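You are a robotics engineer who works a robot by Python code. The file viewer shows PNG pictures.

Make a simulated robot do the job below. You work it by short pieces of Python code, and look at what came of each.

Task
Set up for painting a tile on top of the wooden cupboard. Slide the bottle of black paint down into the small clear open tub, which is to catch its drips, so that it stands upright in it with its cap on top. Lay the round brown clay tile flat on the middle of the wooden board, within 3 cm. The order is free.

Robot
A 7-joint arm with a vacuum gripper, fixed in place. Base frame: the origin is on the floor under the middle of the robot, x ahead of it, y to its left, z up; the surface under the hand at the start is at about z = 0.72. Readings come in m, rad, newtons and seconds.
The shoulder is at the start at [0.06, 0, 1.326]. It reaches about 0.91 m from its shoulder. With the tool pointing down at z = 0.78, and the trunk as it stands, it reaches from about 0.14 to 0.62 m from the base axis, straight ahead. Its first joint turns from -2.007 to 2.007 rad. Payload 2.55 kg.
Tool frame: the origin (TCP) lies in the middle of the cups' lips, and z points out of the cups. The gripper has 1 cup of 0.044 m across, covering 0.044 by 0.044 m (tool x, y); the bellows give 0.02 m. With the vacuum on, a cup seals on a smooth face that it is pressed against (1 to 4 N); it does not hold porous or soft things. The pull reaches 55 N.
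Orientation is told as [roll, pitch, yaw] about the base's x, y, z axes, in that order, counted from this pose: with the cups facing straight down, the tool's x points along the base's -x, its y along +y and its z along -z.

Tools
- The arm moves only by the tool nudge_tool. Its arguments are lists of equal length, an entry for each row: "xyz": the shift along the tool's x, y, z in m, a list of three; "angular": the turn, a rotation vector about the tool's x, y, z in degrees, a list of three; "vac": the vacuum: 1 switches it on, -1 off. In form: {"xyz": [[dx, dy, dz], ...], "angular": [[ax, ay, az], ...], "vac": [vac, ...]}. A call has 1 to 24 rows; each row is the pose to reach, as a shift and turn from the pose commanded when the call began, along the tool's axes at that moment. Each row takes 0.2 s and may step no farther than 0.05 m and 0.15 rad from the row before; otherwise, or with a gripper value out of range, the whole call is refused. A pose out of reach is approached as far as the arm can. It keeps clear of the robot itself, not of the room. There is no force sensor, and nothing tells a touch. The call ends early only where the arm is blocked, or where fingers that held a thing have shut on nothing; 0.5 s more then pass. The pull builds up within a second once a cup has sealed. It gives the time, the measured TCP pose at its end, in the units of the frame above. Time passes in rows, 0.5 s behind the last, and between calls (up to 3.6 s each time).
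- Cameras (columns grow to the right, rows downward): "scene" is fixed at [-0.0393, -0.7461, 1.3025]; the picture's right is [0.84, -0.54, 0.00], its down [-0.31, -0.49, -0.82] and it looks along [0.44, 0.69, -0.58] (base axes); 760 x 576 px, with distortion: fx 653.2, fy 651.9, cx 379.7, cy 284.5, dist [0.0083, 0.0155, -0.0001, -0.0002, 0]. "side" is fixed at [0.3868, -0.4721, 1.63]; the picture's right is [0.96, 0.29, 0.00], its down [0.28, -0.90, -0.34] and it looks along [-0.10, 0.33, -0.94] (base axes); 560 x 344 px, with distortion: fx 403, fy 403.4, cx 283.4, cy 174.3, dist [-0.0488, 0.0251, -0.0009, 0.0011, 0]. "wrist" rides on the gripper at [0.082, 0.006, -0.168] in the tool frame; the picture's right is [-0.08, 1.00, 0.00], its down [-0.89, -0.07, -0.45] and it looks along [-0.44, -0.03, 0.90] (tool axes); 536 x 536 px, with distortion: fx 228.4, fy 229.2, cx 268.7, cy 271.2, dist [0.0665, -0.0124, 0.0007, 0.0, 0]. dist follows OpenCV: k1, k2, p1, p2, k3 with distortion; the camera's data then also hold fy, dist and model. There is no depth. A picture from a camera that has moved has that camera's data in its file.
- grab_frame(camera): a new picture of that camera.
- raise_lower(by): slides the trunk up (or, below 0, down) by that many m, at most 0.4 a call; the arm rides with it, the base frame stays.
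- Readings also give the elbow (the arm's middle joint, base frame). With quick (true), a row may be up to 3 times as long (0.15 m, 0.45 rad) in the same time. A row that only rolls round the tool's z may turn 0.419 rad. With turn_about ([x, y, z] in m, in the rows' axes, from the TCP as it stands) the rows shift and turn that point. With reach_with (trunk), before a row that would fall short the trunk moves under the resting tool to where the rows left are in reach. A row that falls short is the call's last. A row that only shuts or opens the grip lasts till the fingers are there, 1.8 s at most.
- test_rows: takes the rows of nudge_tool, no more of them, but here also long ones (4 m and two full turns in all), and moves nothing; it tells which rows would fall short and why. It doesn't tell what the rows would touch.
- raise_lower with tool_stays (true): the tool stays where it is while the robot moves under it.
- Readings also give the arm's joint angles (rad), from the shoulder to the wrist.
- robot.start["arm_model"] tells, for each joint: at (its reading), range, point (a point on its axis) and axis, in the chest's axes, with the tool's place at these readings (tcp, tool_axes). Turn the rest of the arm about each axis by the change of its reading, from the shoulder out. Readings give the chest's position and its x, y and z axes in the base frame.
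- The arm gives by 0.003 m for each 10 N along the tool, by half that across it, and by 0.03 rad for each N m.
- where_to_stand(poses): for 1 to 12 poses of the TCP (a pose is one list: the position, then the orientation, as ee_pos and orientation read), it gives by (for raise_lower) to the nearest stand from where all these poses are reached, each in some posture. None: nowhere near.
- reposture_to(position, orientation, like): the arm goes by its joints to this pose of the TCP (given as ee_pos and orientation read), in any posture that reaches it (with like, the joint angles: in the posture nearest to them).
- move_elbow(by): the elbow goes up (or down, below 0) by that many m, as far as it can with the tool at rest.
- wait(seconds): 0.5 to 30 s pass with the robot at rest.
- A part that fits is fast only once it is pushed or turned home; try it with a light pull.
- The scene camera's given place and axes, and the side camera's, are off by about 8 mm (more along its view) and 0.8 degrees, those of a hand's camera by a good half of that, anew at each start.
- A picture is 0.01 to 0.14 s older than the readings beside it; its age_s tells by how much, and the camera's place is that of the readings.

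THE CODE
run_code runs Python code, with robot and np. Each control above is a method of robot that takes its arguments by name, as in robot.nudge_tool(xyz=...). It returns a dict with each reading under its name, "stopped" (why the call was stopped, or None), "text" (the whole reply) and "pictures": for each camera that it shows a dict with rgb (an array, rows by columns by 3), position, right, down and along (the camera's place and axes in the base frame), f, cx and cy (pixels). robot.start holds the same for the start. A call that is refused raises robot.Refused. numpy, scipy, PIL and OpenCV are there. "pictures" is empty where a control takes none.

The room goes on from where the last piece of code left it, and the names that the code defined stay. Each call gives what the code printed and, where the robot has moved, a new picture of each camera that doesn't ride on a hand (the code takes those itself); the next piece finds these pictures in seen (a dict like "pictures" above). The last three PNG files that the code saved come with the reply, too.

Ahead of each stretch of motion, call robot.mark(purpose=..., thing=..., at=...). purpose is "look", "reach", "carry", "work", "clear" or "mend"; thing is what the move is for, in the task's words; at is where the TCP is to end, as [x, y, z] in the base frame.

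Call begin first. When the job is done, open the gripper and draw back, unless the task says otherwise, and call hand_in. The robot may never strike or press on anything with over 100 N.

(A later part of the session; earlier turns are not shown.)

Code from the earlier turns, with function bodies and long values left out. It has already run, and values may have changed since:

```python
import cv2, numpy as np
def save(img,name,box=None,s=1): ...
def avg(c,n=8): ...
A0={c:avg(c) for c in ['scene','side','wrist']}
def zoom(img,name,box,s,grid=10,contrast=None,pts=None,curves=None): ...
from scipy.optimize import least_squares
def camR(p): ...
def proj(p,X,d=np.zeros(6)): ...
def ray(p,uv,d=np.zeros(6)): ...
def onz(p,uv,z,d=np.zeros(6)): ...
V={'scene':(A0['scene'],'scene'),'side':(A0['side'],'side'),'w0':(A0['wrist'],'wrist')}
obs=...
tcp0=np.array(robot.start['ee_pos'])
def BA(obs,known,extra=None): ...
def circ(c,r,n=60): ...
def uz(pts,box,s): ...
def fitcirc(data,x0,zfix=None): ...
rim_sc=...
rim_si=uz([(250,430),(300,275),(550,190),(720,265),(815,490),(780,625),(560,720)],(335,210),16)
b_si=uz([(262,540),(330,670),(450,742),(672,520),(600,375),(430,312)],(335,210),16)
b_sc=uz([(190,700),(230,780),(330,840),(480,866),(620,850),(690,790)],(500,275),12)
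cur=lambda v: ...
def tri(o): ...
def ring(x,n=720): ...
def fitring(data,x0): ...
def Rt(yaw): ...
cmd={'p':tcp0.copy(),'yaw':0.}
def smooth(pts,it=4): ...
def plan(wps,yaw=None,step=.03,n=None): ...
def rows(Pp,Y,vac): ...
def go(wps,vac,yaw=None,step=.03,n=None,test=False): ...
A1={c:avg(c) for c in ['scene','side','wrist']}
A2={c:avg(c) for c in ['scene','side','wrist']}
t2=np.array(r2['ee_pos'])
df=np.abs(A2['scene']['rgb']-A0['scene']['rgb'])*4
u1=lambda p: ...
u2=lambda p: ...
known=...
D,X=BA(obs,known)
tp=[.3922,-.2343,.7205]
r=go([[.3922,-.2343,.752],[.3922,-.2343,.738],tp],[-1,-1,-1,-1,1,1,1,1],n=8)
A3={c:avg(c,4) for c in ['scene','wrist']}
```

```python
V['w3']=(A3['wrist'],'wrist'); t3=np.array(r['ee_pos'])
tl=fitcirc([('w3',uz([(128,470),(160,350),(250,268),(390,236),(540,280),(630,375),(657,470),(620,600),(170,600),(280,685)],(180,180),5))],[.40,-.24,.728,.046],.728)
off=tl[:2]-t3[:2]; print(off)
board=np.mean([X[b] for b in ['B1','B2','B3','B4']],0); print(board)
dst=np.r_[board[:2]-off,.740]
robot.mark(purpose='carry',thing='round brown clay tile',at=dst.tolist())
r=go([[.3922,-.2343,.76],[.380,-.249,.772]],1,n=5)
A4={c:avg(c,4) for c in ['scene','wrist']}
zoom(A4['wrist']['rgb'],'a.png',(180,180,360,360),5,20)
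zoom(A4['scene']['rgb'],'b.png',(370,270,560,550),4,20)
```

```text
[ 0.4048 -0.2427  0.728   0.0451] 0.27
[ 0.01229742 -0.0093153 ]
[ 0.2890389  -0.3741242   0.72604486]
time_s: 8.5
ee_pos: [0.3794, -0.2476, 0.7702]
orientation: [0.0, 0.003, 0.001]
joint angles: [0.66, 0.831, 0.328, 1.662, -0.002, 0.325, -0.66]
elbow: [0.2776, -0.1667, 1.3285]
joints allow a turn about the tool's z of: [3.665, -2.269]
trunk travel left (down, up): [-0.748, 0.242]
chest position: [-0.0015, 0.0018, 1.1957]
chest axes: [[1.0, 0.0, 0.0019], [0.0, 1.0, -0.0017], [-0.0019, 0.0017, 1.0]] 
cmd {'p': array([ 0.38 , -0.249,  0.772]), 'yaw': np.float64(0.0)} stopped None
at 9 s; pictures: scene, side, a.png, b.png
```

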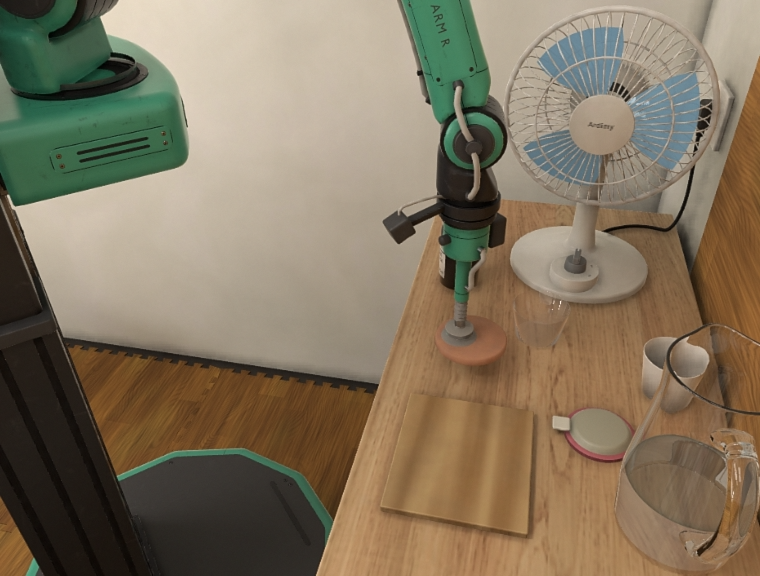

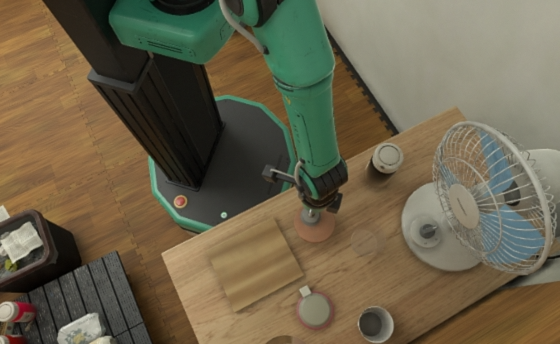

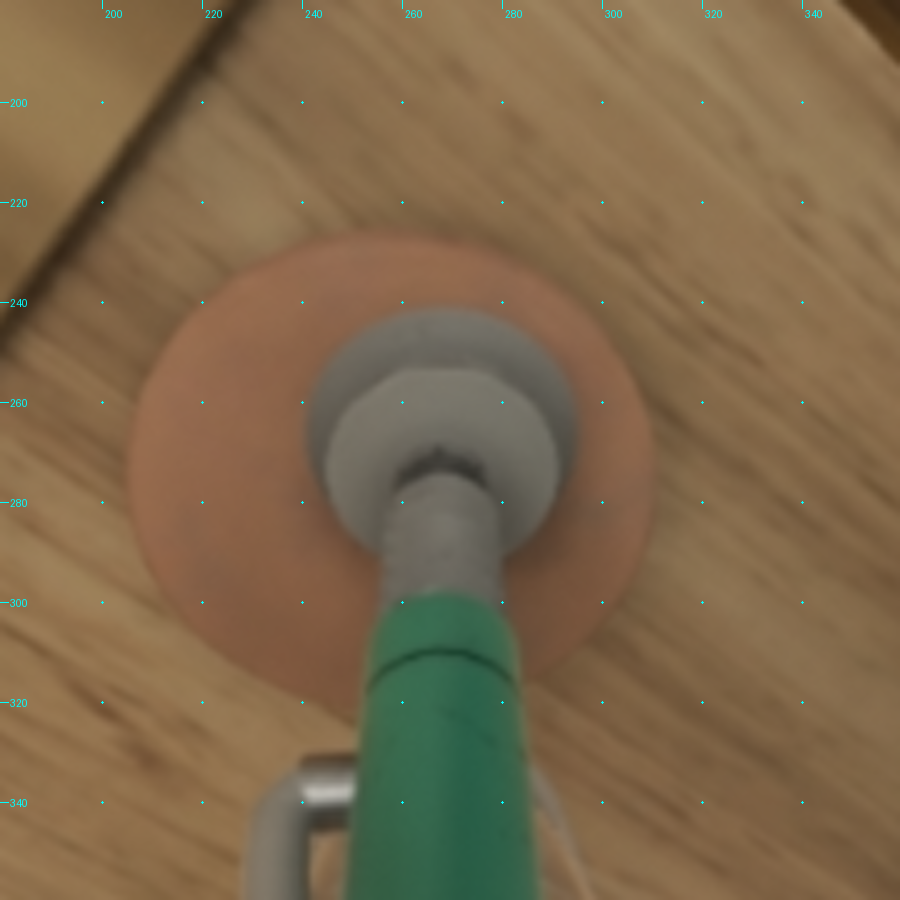

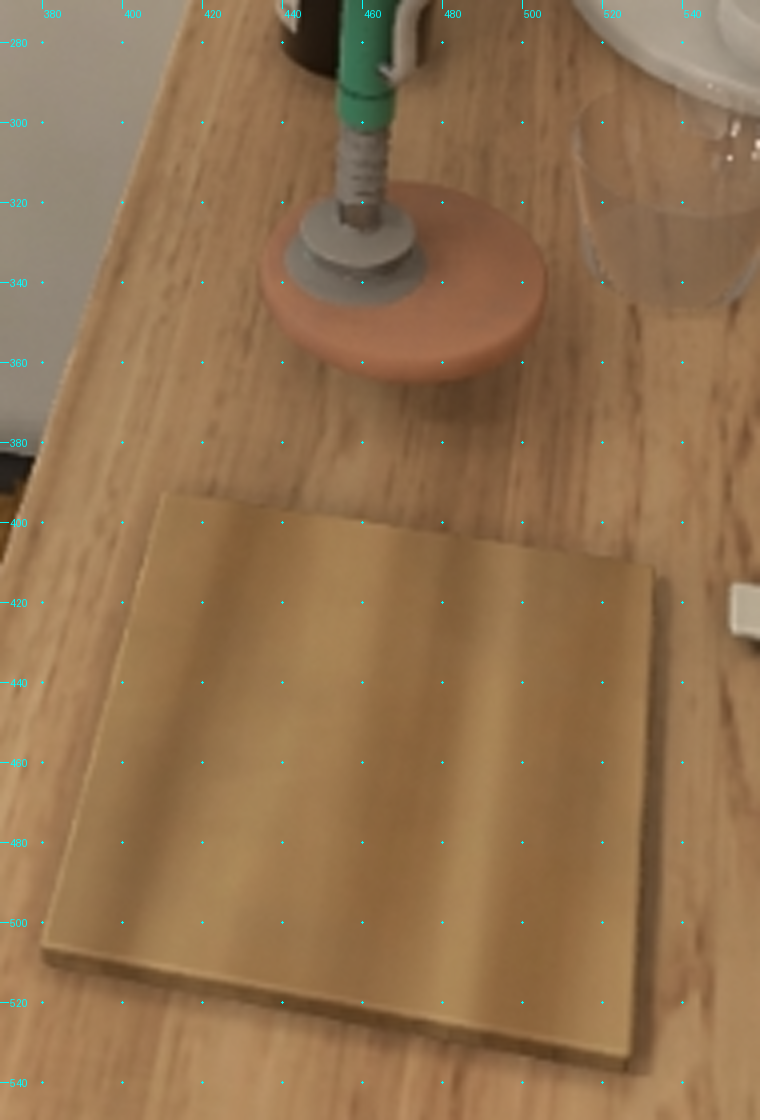

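```python
dst=np.r_[board[:2]-off,.7365]
robot.mark(purpose='carry',thing='round brown clay tile',at=dst.tolist())
Pp,Y=plan([[dst[0],dst[1],.778],[dst[0],dst[1],.745]],step=.035)
Pp=np.r_[Pp,[[dst[0],dst[1],.740],dst]]; Y=np.zeros(len(Pp))
def run(Pp,Y,vac):
    r=robot.nudge_tool(**rows(np.array(Pp),Y,vac)); cmd['p']=np.array(Pp[-1],float); cmd['yaw']=Y[-1]
    print(r['text'],'\ncmd',cmd,'stopped',r['stopped']); return r
r=run(Pp,Y,1)
A5={c:avg(c,4) for c in ['scene','wrist']}
zoom(A5['wrist']['rgb'],'a.png',(100,100,440,440),3,20)
zoom(A5['scene']['rgb'],'b.png',(370,370,560,550),5,20,pts=proj(A5['scene'],board,D['scene']))
```

```text
time_s: 10.5
ee_pos: [0.2769, -0.3646, 0.7405]
orientation: [-0.004, -0.001, 0.001]
joint angles: [1.033, 0.956, 0.321, 1.524, -0.002, 0.339, -1.033]
elbow: [0.2085, -0.2466, 1.2979]
joints allow a turn about the tool's z of: [4.014, -1.92]
trunk travel left (down, up): [-0.748, 0.242]
chest position: [-0.0022, 0.0026, 1.195]
chest axes: [[1.0, 0.0001, 0.0019], [-0.0001, 1.0, -0.0027], [-0.0019, 0.0027, 1.0]] 
cmd {'p': array([ 0.27674148, -0.36480889,  0.7365    ]), 'yaw': np.float64(0.0)} stopped None
at 11 s; pictures: scene, side, a.png, b.png
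```

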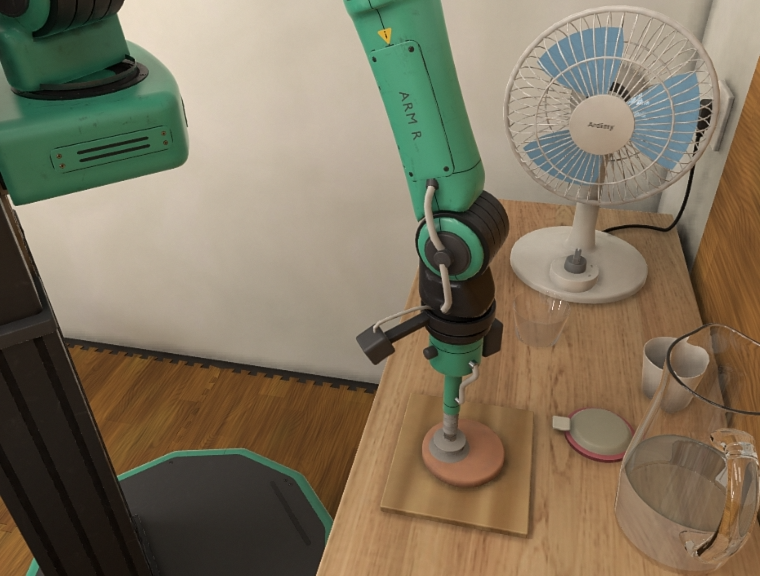

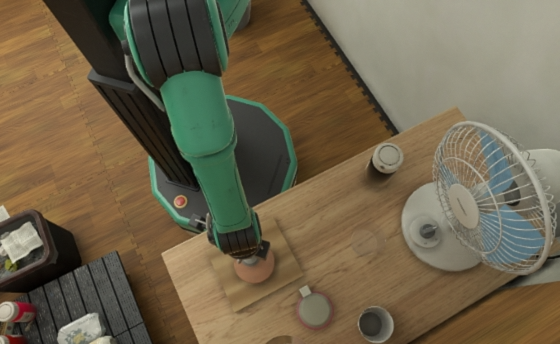

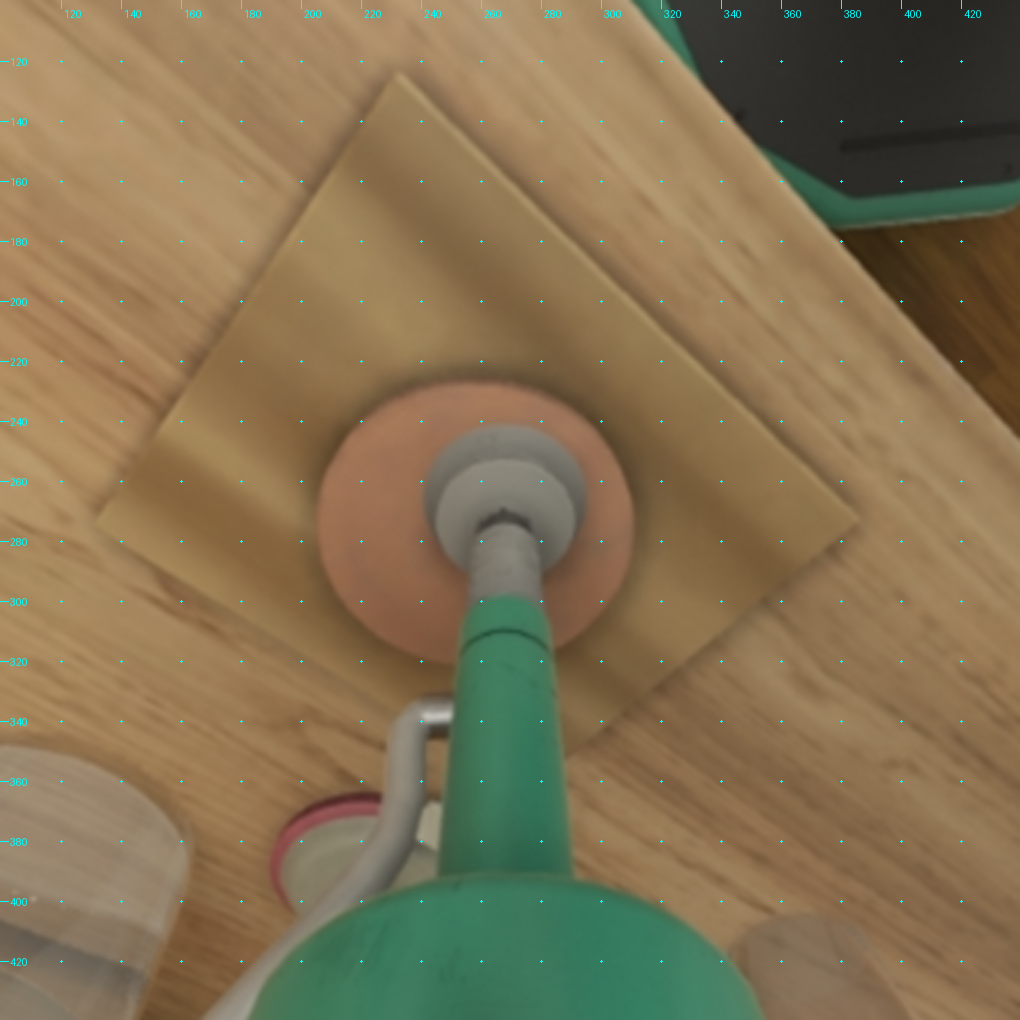

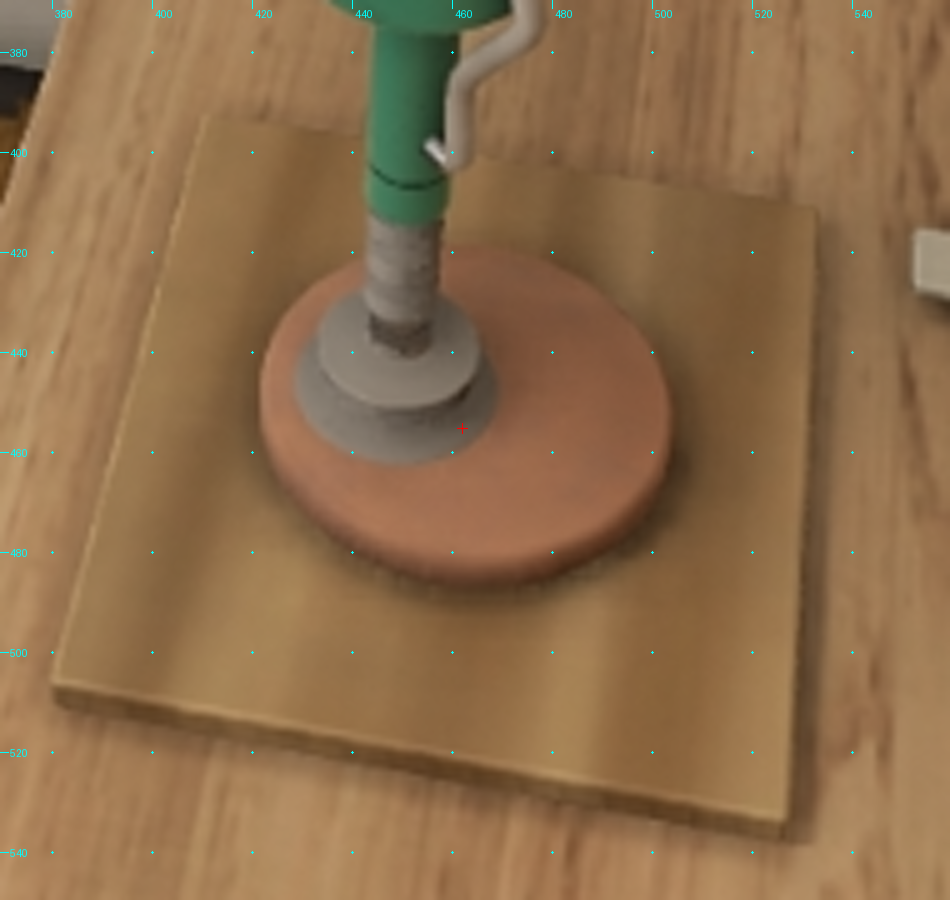

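```python
robot.mark(purpose='clear',thing='round brown clay tile',at=[dst[0],dst[1],.765])
zs=[.739,.739,.7395,.740,.7405,.748,.765]
r=run([[dst[0],dst[1],z] for z in zs],np.zeros(len(zs)),-1)
w=robot.grab_frame(camera='scene')['pictures']['scene']
chg=np.abs(w['rgb'][470:490,440:500].astype(float)-A5['scene']['rgb'][470:490,440:500]).mean(); print('tile change',chg)
cap=X['cap']; ov=[cap[0],cap[1],.878]; yw=np.radians(-75)
wp=[[dst[0]+.02,dst[1]+.02,.86],[.44,-.125,.915],[cap[0],cap[1],.905],ov]
go(wp,-1,yaw=yw,step=.045,test=True)
if chg<9:
    robot.mark(purpose='reach',thing='bottle of black paint',at=ov)
    r6=go(wp,-1,yaw=yw,step=.045)
    A6={c:avg(c) for c in ['scene','side','wrist']}
    V['w6']=(A6['wrist'],'wrist')
    rim=fitcirc([('scene',rim_sc),('side',rim_si)],[.5,-.26,.78,.037])
    zoom(A6['wrist']['rgb'],'a.png',(120,140,420,440),3,20,curves=[proj(A6['wrist'],circ(cap,.0225),D['wrist']),proj(A6['wrist'],circ(rim[:3],rim[3]),D['wrist'])])
    zoom(A6['scene']['rgb'],'b.png',(420,160,510,300),7,10,curves=[proj(A0['scene'],circ(r6['ee_pos'],.022),D['scene']),proj(A0['scene'],circ(cap,.0225),D['scene'])])
```

```text
time_s: 13.1
ee_pos: [0.2766, -0.3647, 0.7663]
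orientation: [-0.004, -0.001, 0.001]
joint angles: [1.035, 0.866, 0.325, 1.593, 0.0, 0.354, -1.037]
elbow: [0.2013, -0.2391, 1.3227]
joints allow a turn about the tool's z of: [4.014, -1.92]
trunk travel left (down, up): [-0.748, 0.242]
chest position: [-0.0007, 0.0006, 1.1957]
chest axes: [[1.0, 0.0, -0.0003], [0.0, 1.0, 0.0007], [0.0003, -0.0007, 1.0]] 
cmd {'p': array([ 0.27674148, -0.36480889,  0.765     ]), 'yaw': np.float64(0.0)} stopped None
tile change 2.109861111111111
every row is in reach
time_s: 17.0
ee_pos: [0.5028, -0.091, 0.8797]
orientation: [-0.003, -0.004, -1.309]
joint angles: [0.202, 0.644, 0.25, 1.634, -0.005, 0.613, 1.11]
elbow: [0.2935, -0.0492, 1.3919]
joints allow a turn about the tool's z of: [1.92, -4.014]
trunk travel left (down, up): [-0.748, 0.242]
chest position: [0.0014, -0.0001, 1.1952]
chest axes: [[1.0, 0.0, -0.0011], [0.0, 1.0, -0.0007], [0.0011, 0.0007, 1.0]] 
cmd {'p': array([ 0.50305614, -0.09160083,  0.878     ]), 'yaw': np.float64(-1.3089969389957472)} stopped None
[ 0.5125 -0.2568  0.7681  0.0379] 0.36
at 17 s; pictures: scene, side, a.png, b.png
```

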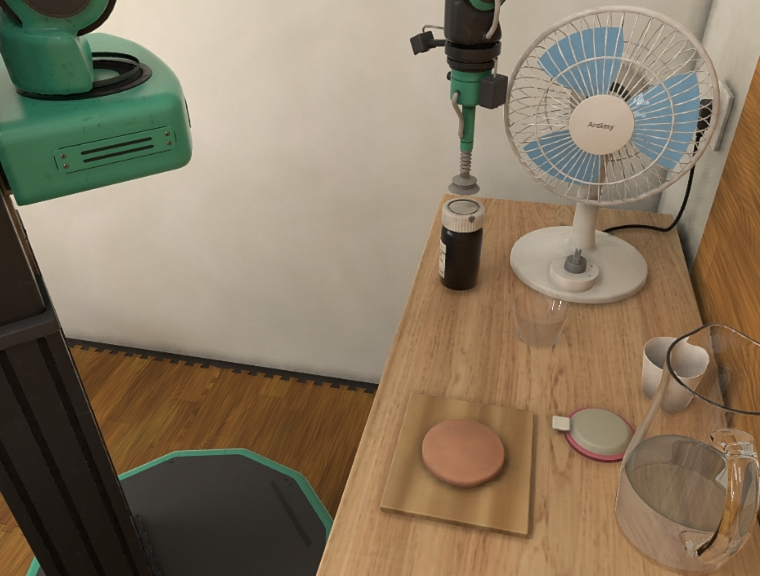

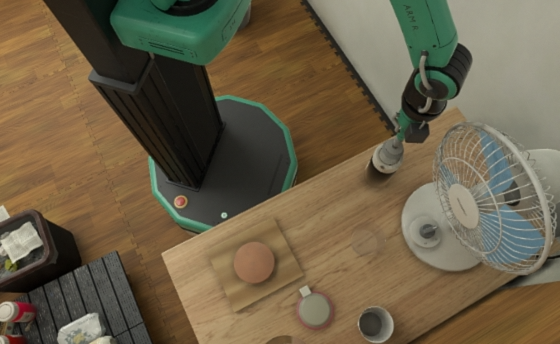

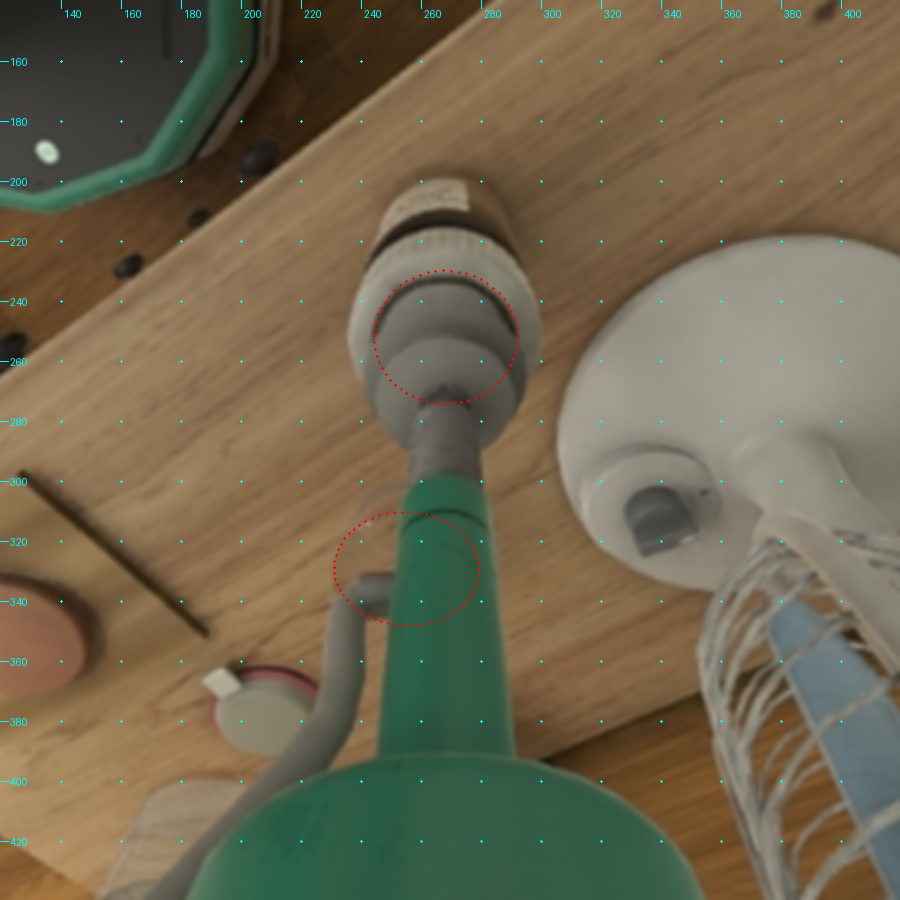

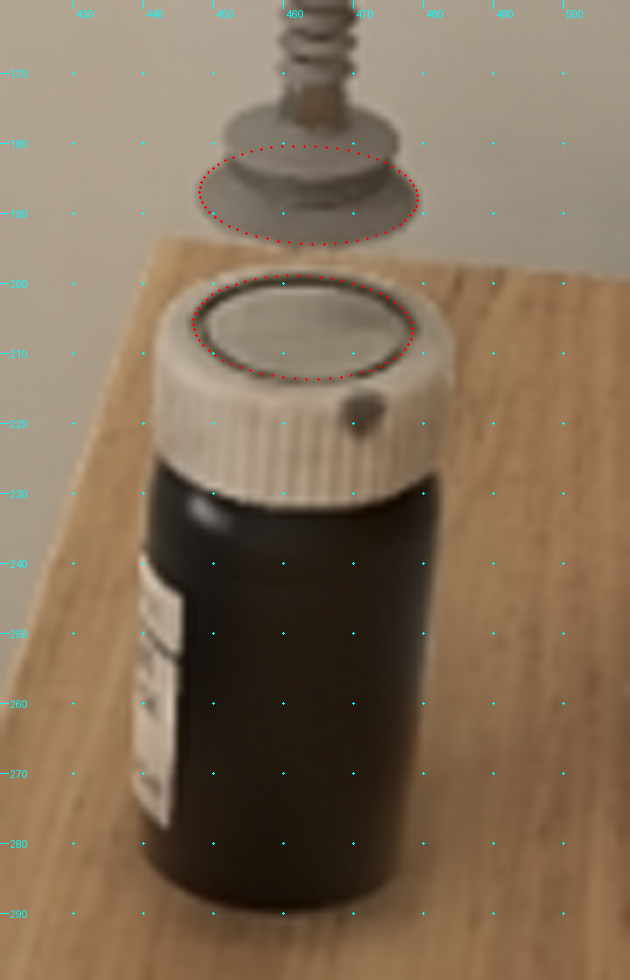

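```python
V['w5']=(A5['wrist'],'wrist')
u5=lambda p:tuple(uz([p],(100,100),3)[0]); u6=lambda p:tuple(uz([p],(120,140),3)[0])
for n,p in {'B1':(398,72),'B2':(860,519),'B4':(93,519)}.items(): obs[n]['w5']=u5(p)
for n,p in {'tab':(221,684),'light':(47,152),'B3':(205,638),'B2':(18,474)}.items(): obs[n]['w6']=u6(p)
from scipy.ndimage import map_coordinates, gaussian_filter
def darkring(v,c,r,angs=None):
    p,cam=V[v]; g=gaussian_filter(p['rgb'].mean(2),.5); out=[]
    for a in (np.linspace(0,2*np.pi,24,endpoint=False) if angs is None else angs):
        rr=np.linspace(r-.004,r+.004,41); Q=proj(p,np.array(c)+np.c_[rr*np.cos(a),rr*np.sin(a),0*rr],D[cam])
        val=map_coordinates(g,[Q[:,1],Q[:,0]],order=3); i=val.argmin()
        if 0<i<40: out.append(Q[i])
    return np.array(out)
rd=[(v,darkring(v,cap,.0215)) for v in ['scene','side','w1','w2']]+[('w6',darkring('w6',cap,.0215,np.radians(np.linspace(105-75,105+75,13))))]
cc=fitcirc(rd,[*cap,.022])
for d in rd: print(d[0],end=' '); c6=fitcirc([d],cc,cc[2])
obs['cap']['w6']=tuple(proj(A6['wrist'],c6[:3],D['wrist'])[0])
t6=np.array(r6['ee_pos'])
known.append(('scene',t6,tuple(proj(A0['scene'],t6,D['scene'])[0]+[.1,.2])))
D,X=BA(obs,known)
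zoom(A6['wrist']['rgb'],'a.png',(220,190,320,300),9,10,curves=[proj(A6['wrist'],circ(X['cap'],cc[3]),D['wrist'])])
zoom(A6['side']['rgb'],'b.png',(355,115,425,190),12,10,curves=[proj(A6['side'],circ(t6,.022),D['side'])])
```

```text
[ 0.5028 -0.0927  0.8501  0.0215] 0.35
scene [ 0.502  -0.0937  0.8506  0.0215] 0.18
side [ 0.5031 -0.092   0.8504  0.0217] 0.1
w1 [ 0.5036 -0.092   0.8501  0.0216] 0.13
w2 [ 0.5027 -0.0927  1.8424  0.0215] 0.35
w6 [ 0.5028 -0.0933  0.8501  0.0217] 0.17
cost 19600.856770773393 dof 93
scene [-0.0053 -0.0176 -0.0055 -0.0294  0.0017 -0.0304]
side [-0.0153 -0.0114  0.04   -0.0303  0.0412 -0.0382]
wrist [-0.0107  0.0172  0.0663  0.0147  0.0512 -0.0022]
C1 [ 0.1204 -0.4111  0.6781] [0.0009 0.001  0.0027] {'w0': [-3.0, 0.6], 'side': [3.8, -1.7], 'w1': [0.4, -1.4]}
C2 [0.6851 0.1787 0.6782] [0.0025 0.0028 0.0026] {'w0': [-0.5, 0.5], 'side': [0.4, 1.0], 'scene': [-0.7, 1.6], 'w1': [1.4, 0.8]}
B1 [ 0.2148 -0.382   0.6825] [0.0004 0.0005 0.0012] {'w0': [-5.7, 1.2], 'side': [2.2, 2.0], 'scene': [13.6, -0.5], 'w1': [-3.7, -0.1], 'w5': [7.2, -6.4]}
B2 [ 0.3315 -0.2644  0.6857] [0.0004 0.0004 0.001 ] {'w0': [-5.0, 0.5], 'side': [2.0, 3.3], 'scene': [10.6, 4.9], 'w1': [-3.6, 1.6], 'w2': [-2.6, -6.6], 'w5': [7.9, 2.3], 'w6': [4.2, -10.6]}
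B3 [ 0.432  -0.3582  0.6881] [0.0006 0.0006 0.0011] {'side': [1.6, 0.1], 'scene': [-6.0, 2.7], 'w2': [-5.0, 2.4], 'w6': [6.5, -8.5]}
B4 [ 0.3175 -0.4813  0.6797] [0.0006 0.0006 0.0013] {'w0': [-5.4, 0.2], 'side': [2.4, 0.8], 'scene': [-4.2, -0.4], 'w1': [-4.1, 1.1], 'w5': [1.8, 1.3]}
tile [ 0.3793 -0.2083  0.6979] [0.001  0.0011 0.0021] {'w0': [-1.7, -0.1], 'side': [-0.6, -0.5], 'scene': [0.5, 0.5], 'w1': [1.8, 0.4]}
cap [ 0.4896 -0.1065  0.8872] [0.0004 0.0004 0.0009] {'w0': [13.2, 11.0], 'side': [-6.1, -5.9], 'scene': [-3.3, -22.6], 'w1': [36.4, 33.2], 'w2': [-1.4, 4.1], 'w6': [-19.7, 13.3]}
dot [ 0.5249 -0.1237  0.7968] [0.0011 0.0007 0.0011] {'w0': [-5.9, -0.5], 'side': [2.6, 10.1], 'scene': [8.4, 18.9], 'w1': [-4.1, -1.6], 'w2': [12.1, 0.6]}
tab [ 0.4458 -0.3887  0.689 ] [0.0006 0.0005 0.0012] {'w0': [-1.9, 1.6], 'side': [1.7, -1.1], 'scene': [-9.3, 3.6], 'w1': [0.1, 2.4], 'w2': [-6.1, 3.8], 'w6': [7.5, -9.4]}
light [ 0.1235 -0.1961  0.225 ] [0.0017 0.0012 0.0047] {'w0': [-5.9, 4.8], 'side': [-3.2, -4.9], 'w1': [-4.8, 5.1], 'w2': [-2.8, 0.7], 'w6': [-4.9, -10.3]}
red [-0.453   0.0429 -1.2673] [0.0718 0.041  0.2616] {'w0': [1.3, 1.6], 'side': [-2.2, 0.2]}
scene [-0.3  0.2]
side [-9.5 -6.5]
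scene [-10.   -7.6]
scene [-6.4 -3.3]
w0 [  9.6 -26.2]
scene [-3.7 -5.5]
at 17 s; pictures: a.png, b.png
```

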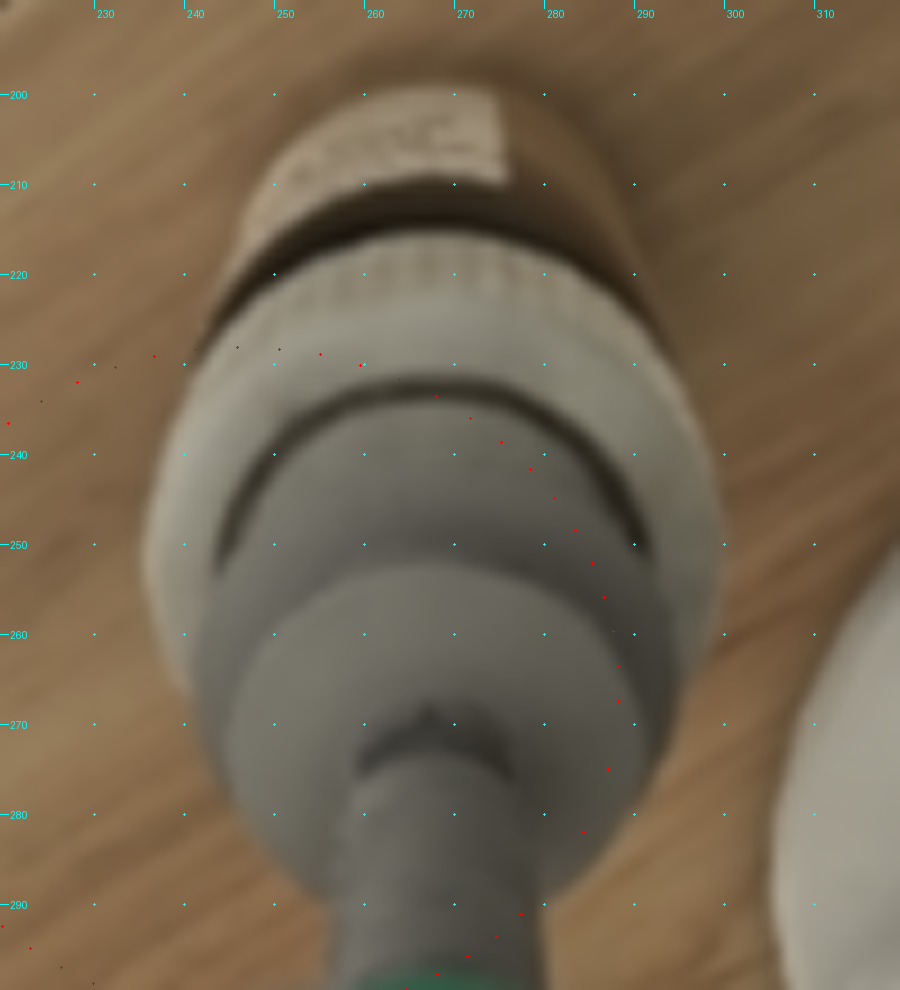

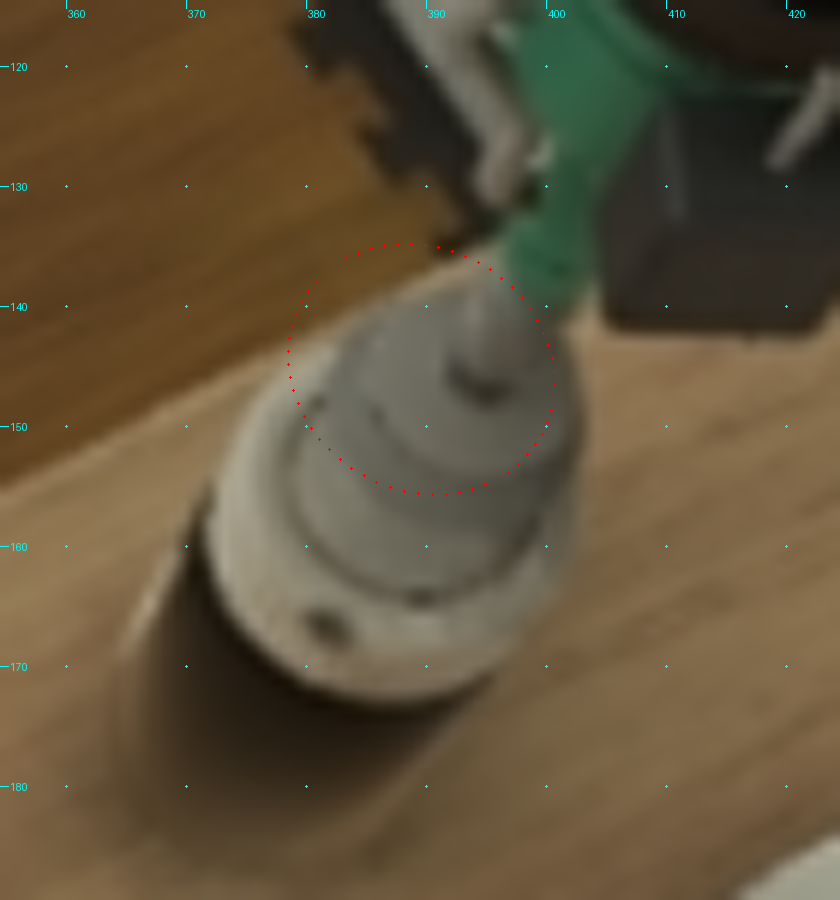

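```python
Z0={'cap':.85,'dot':.846,'light':.25,'red':.26}
def BA(obs,known,extra=None):
    names=list(obs)
    x0=np.r_[np.zeros(18),np.concatenate([onz(V[list(obs[n])[0]][0],obs[n][list(obs[n])[0]],Z0.get(n,.727))[0] for n in names])]
    def un(x): return {'scene':x[:6],'side':x[6:12],'wrist':x[12:18]},{n:x[18+3*i:21+3*i] for i,n in enumerate(names)}
    def res(x):
        D,X=un(x); r=[]
        for c,k in [('scene',1),('side',1),('wrist',.55)]:
            r+=list(D[c]/(k*np.array([.005,.005,.008,.009,.009,.009])))
        for n in names:
            for v,uv in obs[n].items():
                r+=list((proj(V[v][0],X[n],D[V[v][1]])[0]-uv)/(0.9 if n[0]=='B' else .6))
        for v,Xk,uv in known: r+=list((proj(V[v][0],Xk,D[V[v][1]])[0]-uv)/0.6)
        r+=[(X['C1'][2]-X['C2'][2])/.001]+[(X['B1'][2]-X[b][2])/.001 for b in ['B2','B3','B4']]
        r+=[(X['C1'][2]-.719)/.003,(X['tile'][2]-.729)/.0015]
        return np.array(r)
    s=least_squares(res,x0,x_scale=0.01)
    D,X=un(s.x); print('cost',2*s.cost,'dof',len(s.fun)-len(s.x))
    for c in D: print(c,D[c].round(4))
    for n in names: print(n,X[n].round(4),{v:(proj(V[v][0],X[n],D[V[v][1]])[0]-uv).round(1).tolist() for v,uv in obs[n].items()})
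    for v,Xk,uv in known: print(v,(proj(V[v][0],Xk,D[V[v][1]])[0]-uv).round(1))
    return D,X
D,X=BA(obs,known)
cc=fitcirc(rd,[*X['cap'],.022])
rim=fitcirc([('scene',rim_sc),('side',rim_si)],[.5,-.26,.78,.037])
tb=fitcirc([('scene',b_sc),('side',b_si)],[.5,-.26,.72,.03])
```

```text
cost 33.7965924806374 dof 94
scene [-0.0028 -0.0013  0.0035  0.0028 -0.0123  0.0143]
side [ 0.0016 -0.0007 -0.0019  0.0006 -0.002   0.0019]
wrist [ 0.0002  0.0027 -0.0016 -0.0005  0.0028  0.0033]
C1 [ 0.0776 -0.4159  0.7182] {'w0': [-0.9, -0.1], 'side': [-0.2, -0.2], 'w1': [0.6, 0.2]}
C2 [0.66   0.16   0.7181] {'w0': [0.3, -0.1], 'side': [-0.3, -0.4], 'scene': [0.0, 0.4], 'w1': [-0.3, 0.7]}
B1 [ 0.1761 -0.3805  0.7273] {'w0': [-0.3, 0.5], 'side': [-0.5, -0.4], 'scene': [-0.1, 0.4], 'w1': [0.4, 0.2], 'w5': [0.0, 0.0]}
B2 [ 0.2965 -0.2615  0.7272] {'w0': [0.5, -1.3], 'side': [-0.0, -0.7], 'scene': [0.8, -0.4], 'w1': [0.2, -0.1], 'w2': [-0.0, -0.1], 'w5': [-0.1, -0.1], 'w6': [0.4, 0.6]}
B3 [ 0.3995 -0.3672  0.7274] {'side': [0.3, 0.4], 'scene': [-0.1, -0.4], 'w2': [-0.0, -0.6], 'w6': [0.4, 0.4]}
B4 [ 0.2792 -0.4861  0.7271] {'w0': [-0.5, -0.4], 'side': [-0.4, 0.2], 'scene': [-0.5, 0.2], 'w1': [0.0, 0.7], 'w5': [0.1, 0.4]}
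tile [ 0.3544 -0.2125  0.7285] {'w0': [-0.2, 0.3], 'side': [-0.2, -0.1], 'scene': [-0.5, 0.1], 'w1': [-0.1, 0.6]}
cap [ 0.5023 -0.0925  0.8505] {'w0': [0.2, -0.1], 'side': [0.3, 0.2], 'scene': [-0.2, -0.4], 'w1': [-0.1, -0.2], 'w2': [-0.3, 0.2], 'w6': [-0.2, -0.4]}
dot [ 0.4947 -0.1221  0.8463] {'w0': [-0.1, -0.1], 'side': [0.1, 0.3], 'scene': [0.3, -0.1], 'w1': [-0.2, -0.4], 'w2': [0.2, 0.0]}
tab [ 0.4122 -0.3998  0.7309] {'w0': [0.2, 0.1], 'side': [0.1, -0.1], 'scene': [-0.0, -0.0], 'w1': [0.4, 0.0], 'w2': [-0.5, -0.2], 'w6': [0.6, -0.4]}
light [ 0.0803 -0.1971  0.2477] {'w0': [-0.2, -0.1], 'side': [0.3, 0.4], 'w1': [-0.0, 0.2], 'w2': [0.3, -0.2], 'w6': [-0.1, 0.1]}
red [-0.0836 -0.1966  0.2601] {'w0': [-0.1, -0.0], 'side': [0.1, -0.0]}
scene [0.2 0. ]
side [0.3 0.1]
scene [ 0.1 -0. ]
scene [-0.   0.1]
w0 [0.2 0.1]
scene [-0.1 -0. ]
[ 0.5026 -0.0929  0.8507  0.0216] 0.34
[ 0.5111 -0.2571  0.7689  0.0378] 0.36
[ 0.5105 -0.2577  0.7225  0.0297] 0.33
at 17 s; pictures: none, as the robot has not moved
```

```python
gp=[.5028,-.0934,.847]
robot.mark(purpose='reach',thing='bottle of black paint',at=gp)
zs=[.871,.863,.857,.8525,.849,.847]
r7=run([[gp[0],gp[1],z] for z in zs],np.full(len(zs),yw),[-1,-1,1,1,1,1])
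A7={c:avg(c,6) for c in ['scene','wrist']}
zoom(A7['wrist']['rgb'],'a.png',(210,190,330,310),8,10)
zoom(A7['scene']['rgb'],'b.png',(420,160,590,360),5,10,curves=[proj(A0['scene'],circ(r7['ee_pos'],.022),D['scene']),proj(A0['scene'],circ(rim[:3],rim[3]),D['scene'])])
```

```text
time_s: 18.4
ee_pos: [0.5005, -0.0945, 0.8497]
orientation: [-0.003, -0.001, -1.308]
joint angles: [0.209, 0.717, 0.271, 1.59, 0.0, 0.567, 1.098]
elbow: [0.3067, -0.055, 1.3697]
joints allow a turn about the tool's z of: [1.92, -4.014]
trunk travel left (down, up): [-0.748, 0.242]
chest position: [-0.0017, 0.0002, 1.1965]
chest axes: [[1.0, 0.0, 0.0018], [0.0, 1.0, -0.0009], [-0.0018, 0.0009, 1.0]] 
cmd {'p': array([ 0.5028, -0.0934,  0.847 ]), 'yaw': np.float64(-1.3089969389957472)} stopped None
at 18 s; pictures: scene, side, a.png, b.png
```

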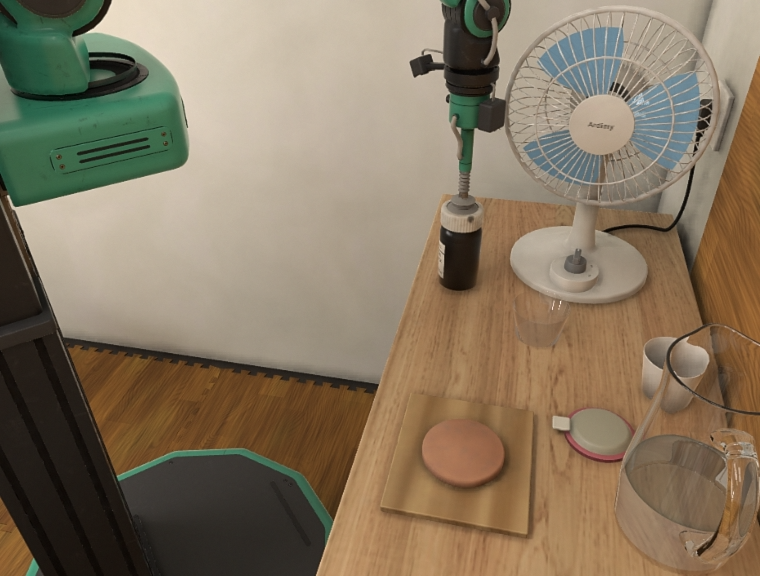

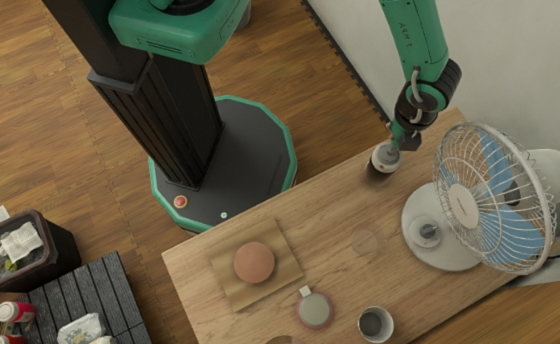

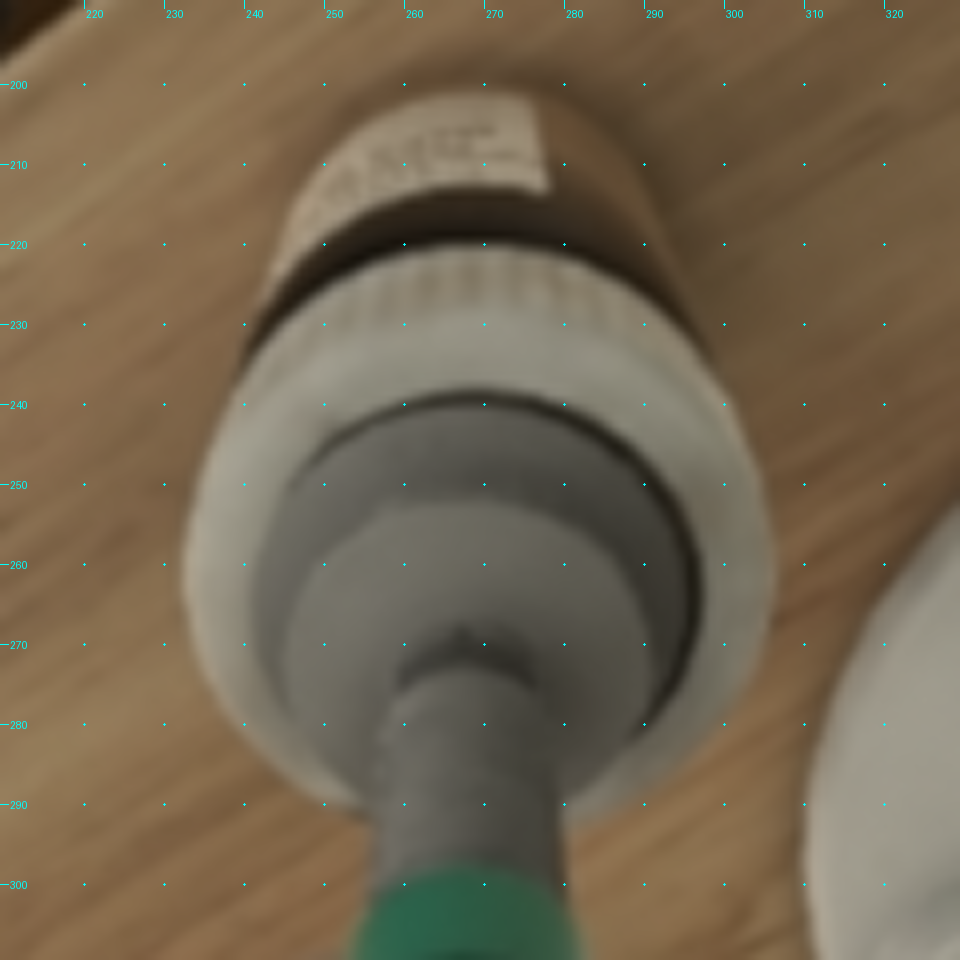

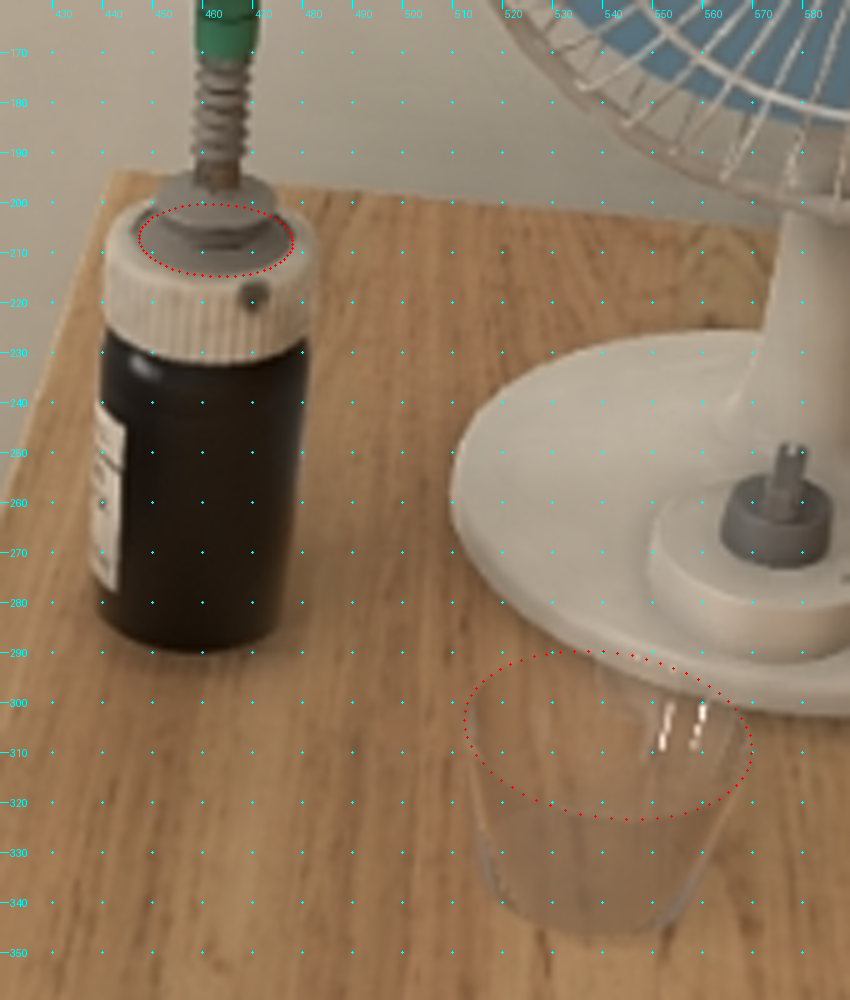

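```python
robot.mark(purpose='carry',thing='bottle of black paint',at=[.5105,-.258,.852])
r8=go([[.5025,-.0935,.895],[.494,-.112,.922]],1,n=7)
A8={c:avg(c,6) for c in ['scene','wrist']}
zoom(A8['wrist']['rgb'],'a.png',(210,190,330,310),8,10)
zoom(A8['scene']['rgb'],'b.png',(420,130,590,360),5,10,curves=[proj(A0['scene'],circ(r8['ee_pos'],.022),D['scene']),proj(A0['scene'],circ(np.array(r8['ee_pos'])-[0,0,.127],.029),D['scene']),proj(A0['scene'],circ(rim[:3],rim[3]),D['scene'])])
```

```text
time_s: 20.9
ee_pos: [0.4947, -0.1117, 0.9227]
orientation: [-0.003, -0.001, -1.308]
joint angles: [0.253, 0.564, 0.227, 1.655, 0.0, 0.702, 1.056]
elbow: [0.2735, -0.0535, 1.4109]
joints allow a turn about the tool's z of: [1.92, -4.014]
trunk travel left (down, up): [-0.748, 0.242]
chest position: [-0.0014, 0.0002, 1.1964]
chest axes: [[1.0, 0.0, 0.0016], [0.0, 1.0, -0.0009], [-0.0016, 0.0009, 1.0]] 
cmd {'p': array([ 0.494, -0.112,  0.922]), 'yaw': np.float64(-1.3089969389957472)} stopped None
at 21 s; pictures: scene, side, a.png, b.png
```

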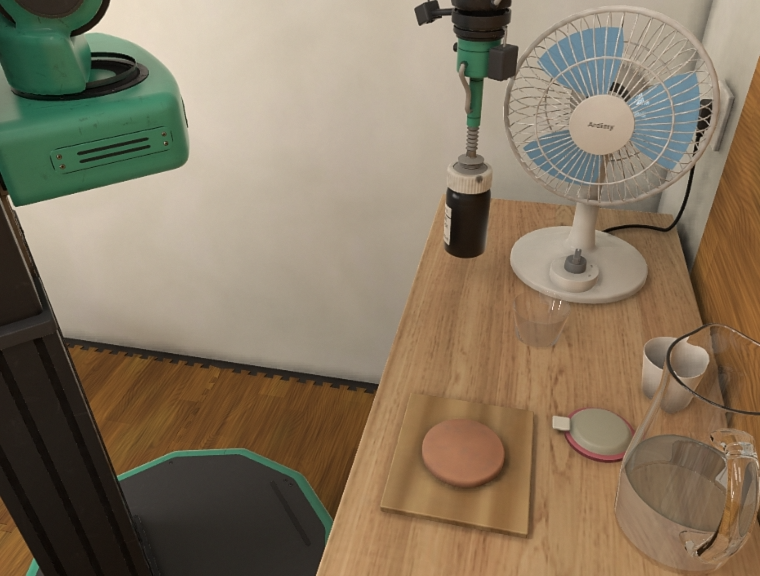

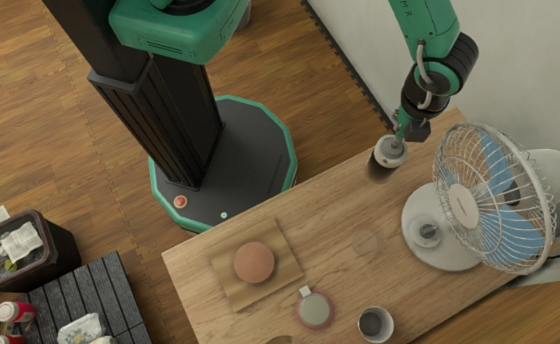

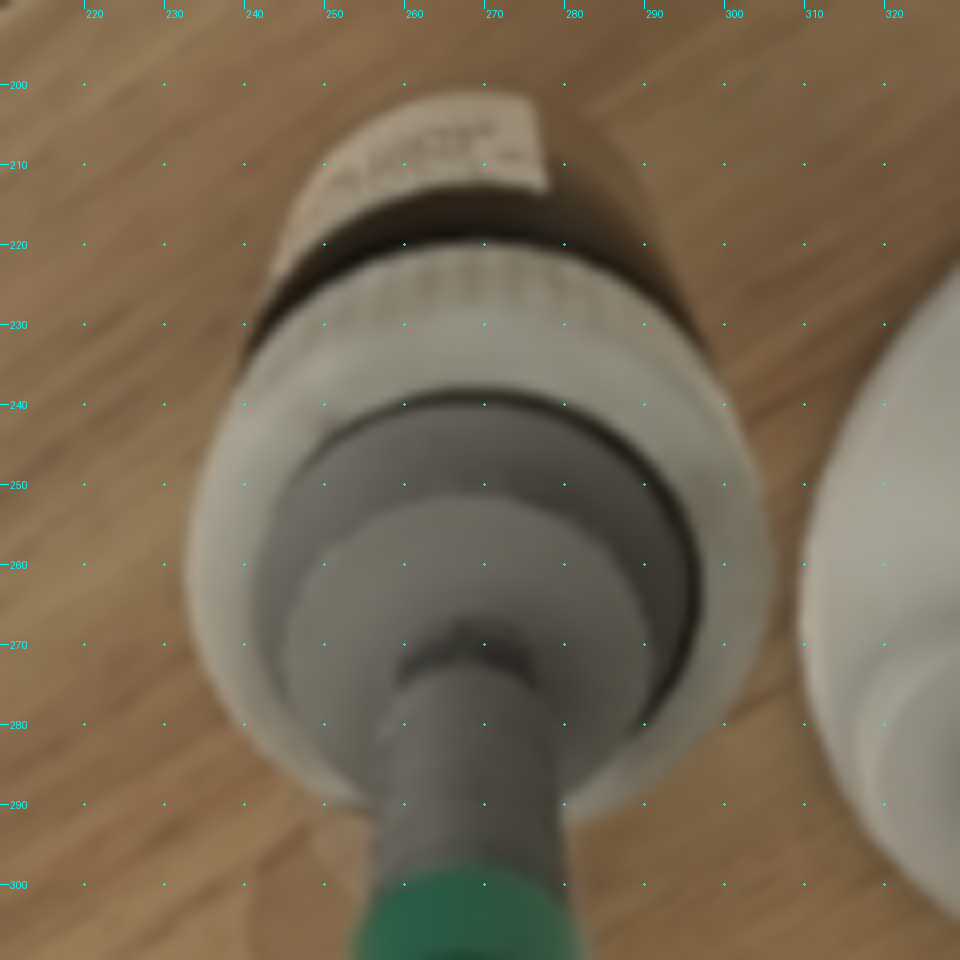

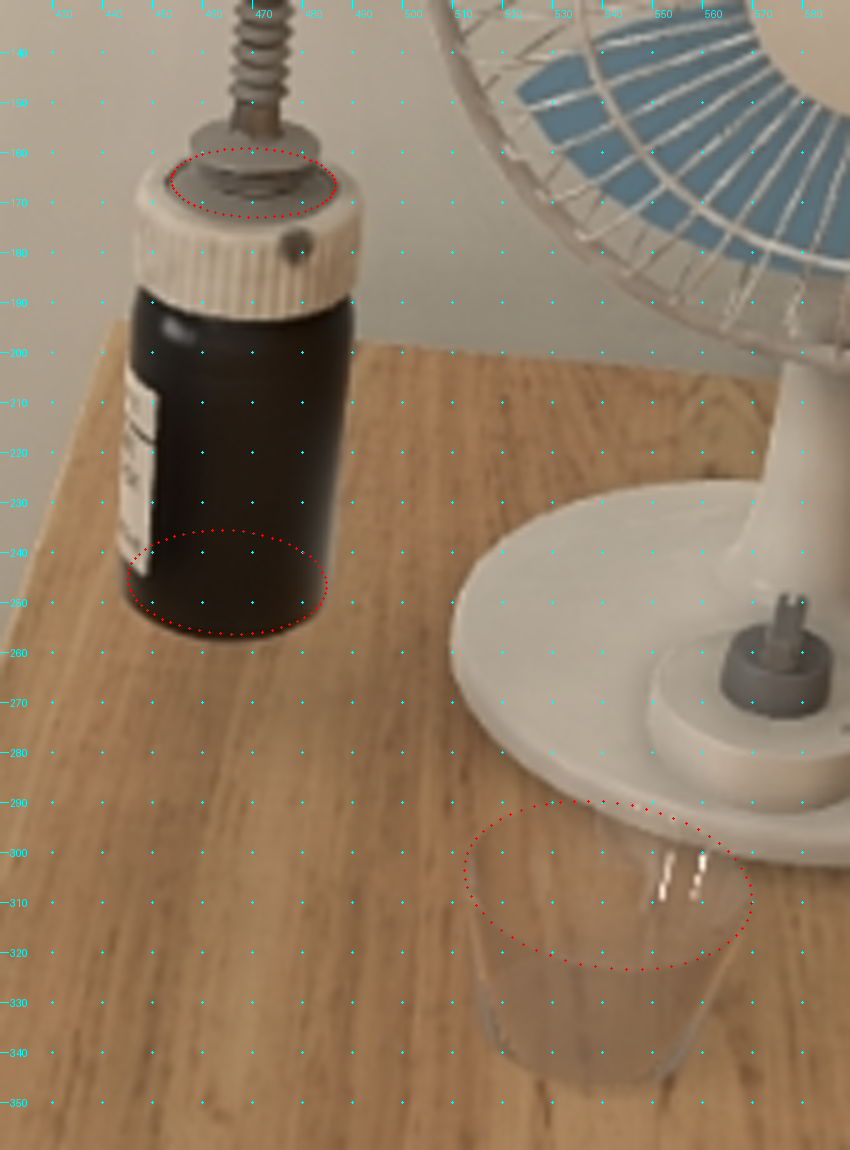

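```python
robot.mark(purpose='carry',thing='bottle of black paint',at=[.5105,-.2588,.908])
r9=go([[.490,-.19,.924],[.5105,-.2588,.924],[.5105,-.2588,.908]],1,n=11)
A9={c:avg(c,12) for c in ['scene','side','wrist']}
V['w9']=(A9['wrist'],'wrist'); t9=np.array(r9['ee_pos'])
zoom(A9['wrist']['rgb'],'a.png',(220,165,320,265),10,10,contrast=2,curves=[proj(A9['wrist'],circ(rim[:3],rim[3],30),D['wrist'])])
zoom(A9['scene']['rgb'],'b.png',(495,240,595,360),9,10,contrast=1.5,curves=[proj(A0['scene'],circ(t9-[0,0,.127],.030,30),D['scene']),proj(A0['scene'],circ(rim[:3],rim[3],30),D['scene'])])
zoom(A9['side']['rgb'],'c.png',(335,195,410,270),13,10,contrast=2.5,curves=[proj(A0['side'],circ(t9-[0,0,.127],.030,30),D['side']),proj(A0['side'],circ(rim[:3],rim[3],30),D['side'])])
```

```text
time_s: 23.4
ee_pos: [0.5113, -0.2591, 0.9069]
orientation: [-0.002, -0.002, -1.308]
joint angles: [0.52, 0.81, 0.155, 1.335, -0.002, 0.843, 0.787]
elbow: [0.2855, -0.129, 1.3644]
joints allow a turn about the tool's z of: [2.094, -3.665]
trunk travel left (down, up): [-0.748, 0.242]
chest position: [-0.0015, 0.0005, 1.1964]
chest axes: [[1.0, 0.0, 0.0017], [0.0, 1.0, -0.0011], [-0.0017, 0.0011, 1.0]] 
cmd {'p': array([ 0.5105, -0.2588,  0.908 ]), 'yaw': np.float64(-1.3089969389957472)} stopped None
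at 23 s; pictures: scene, side, a.png, b.png, c.png
```

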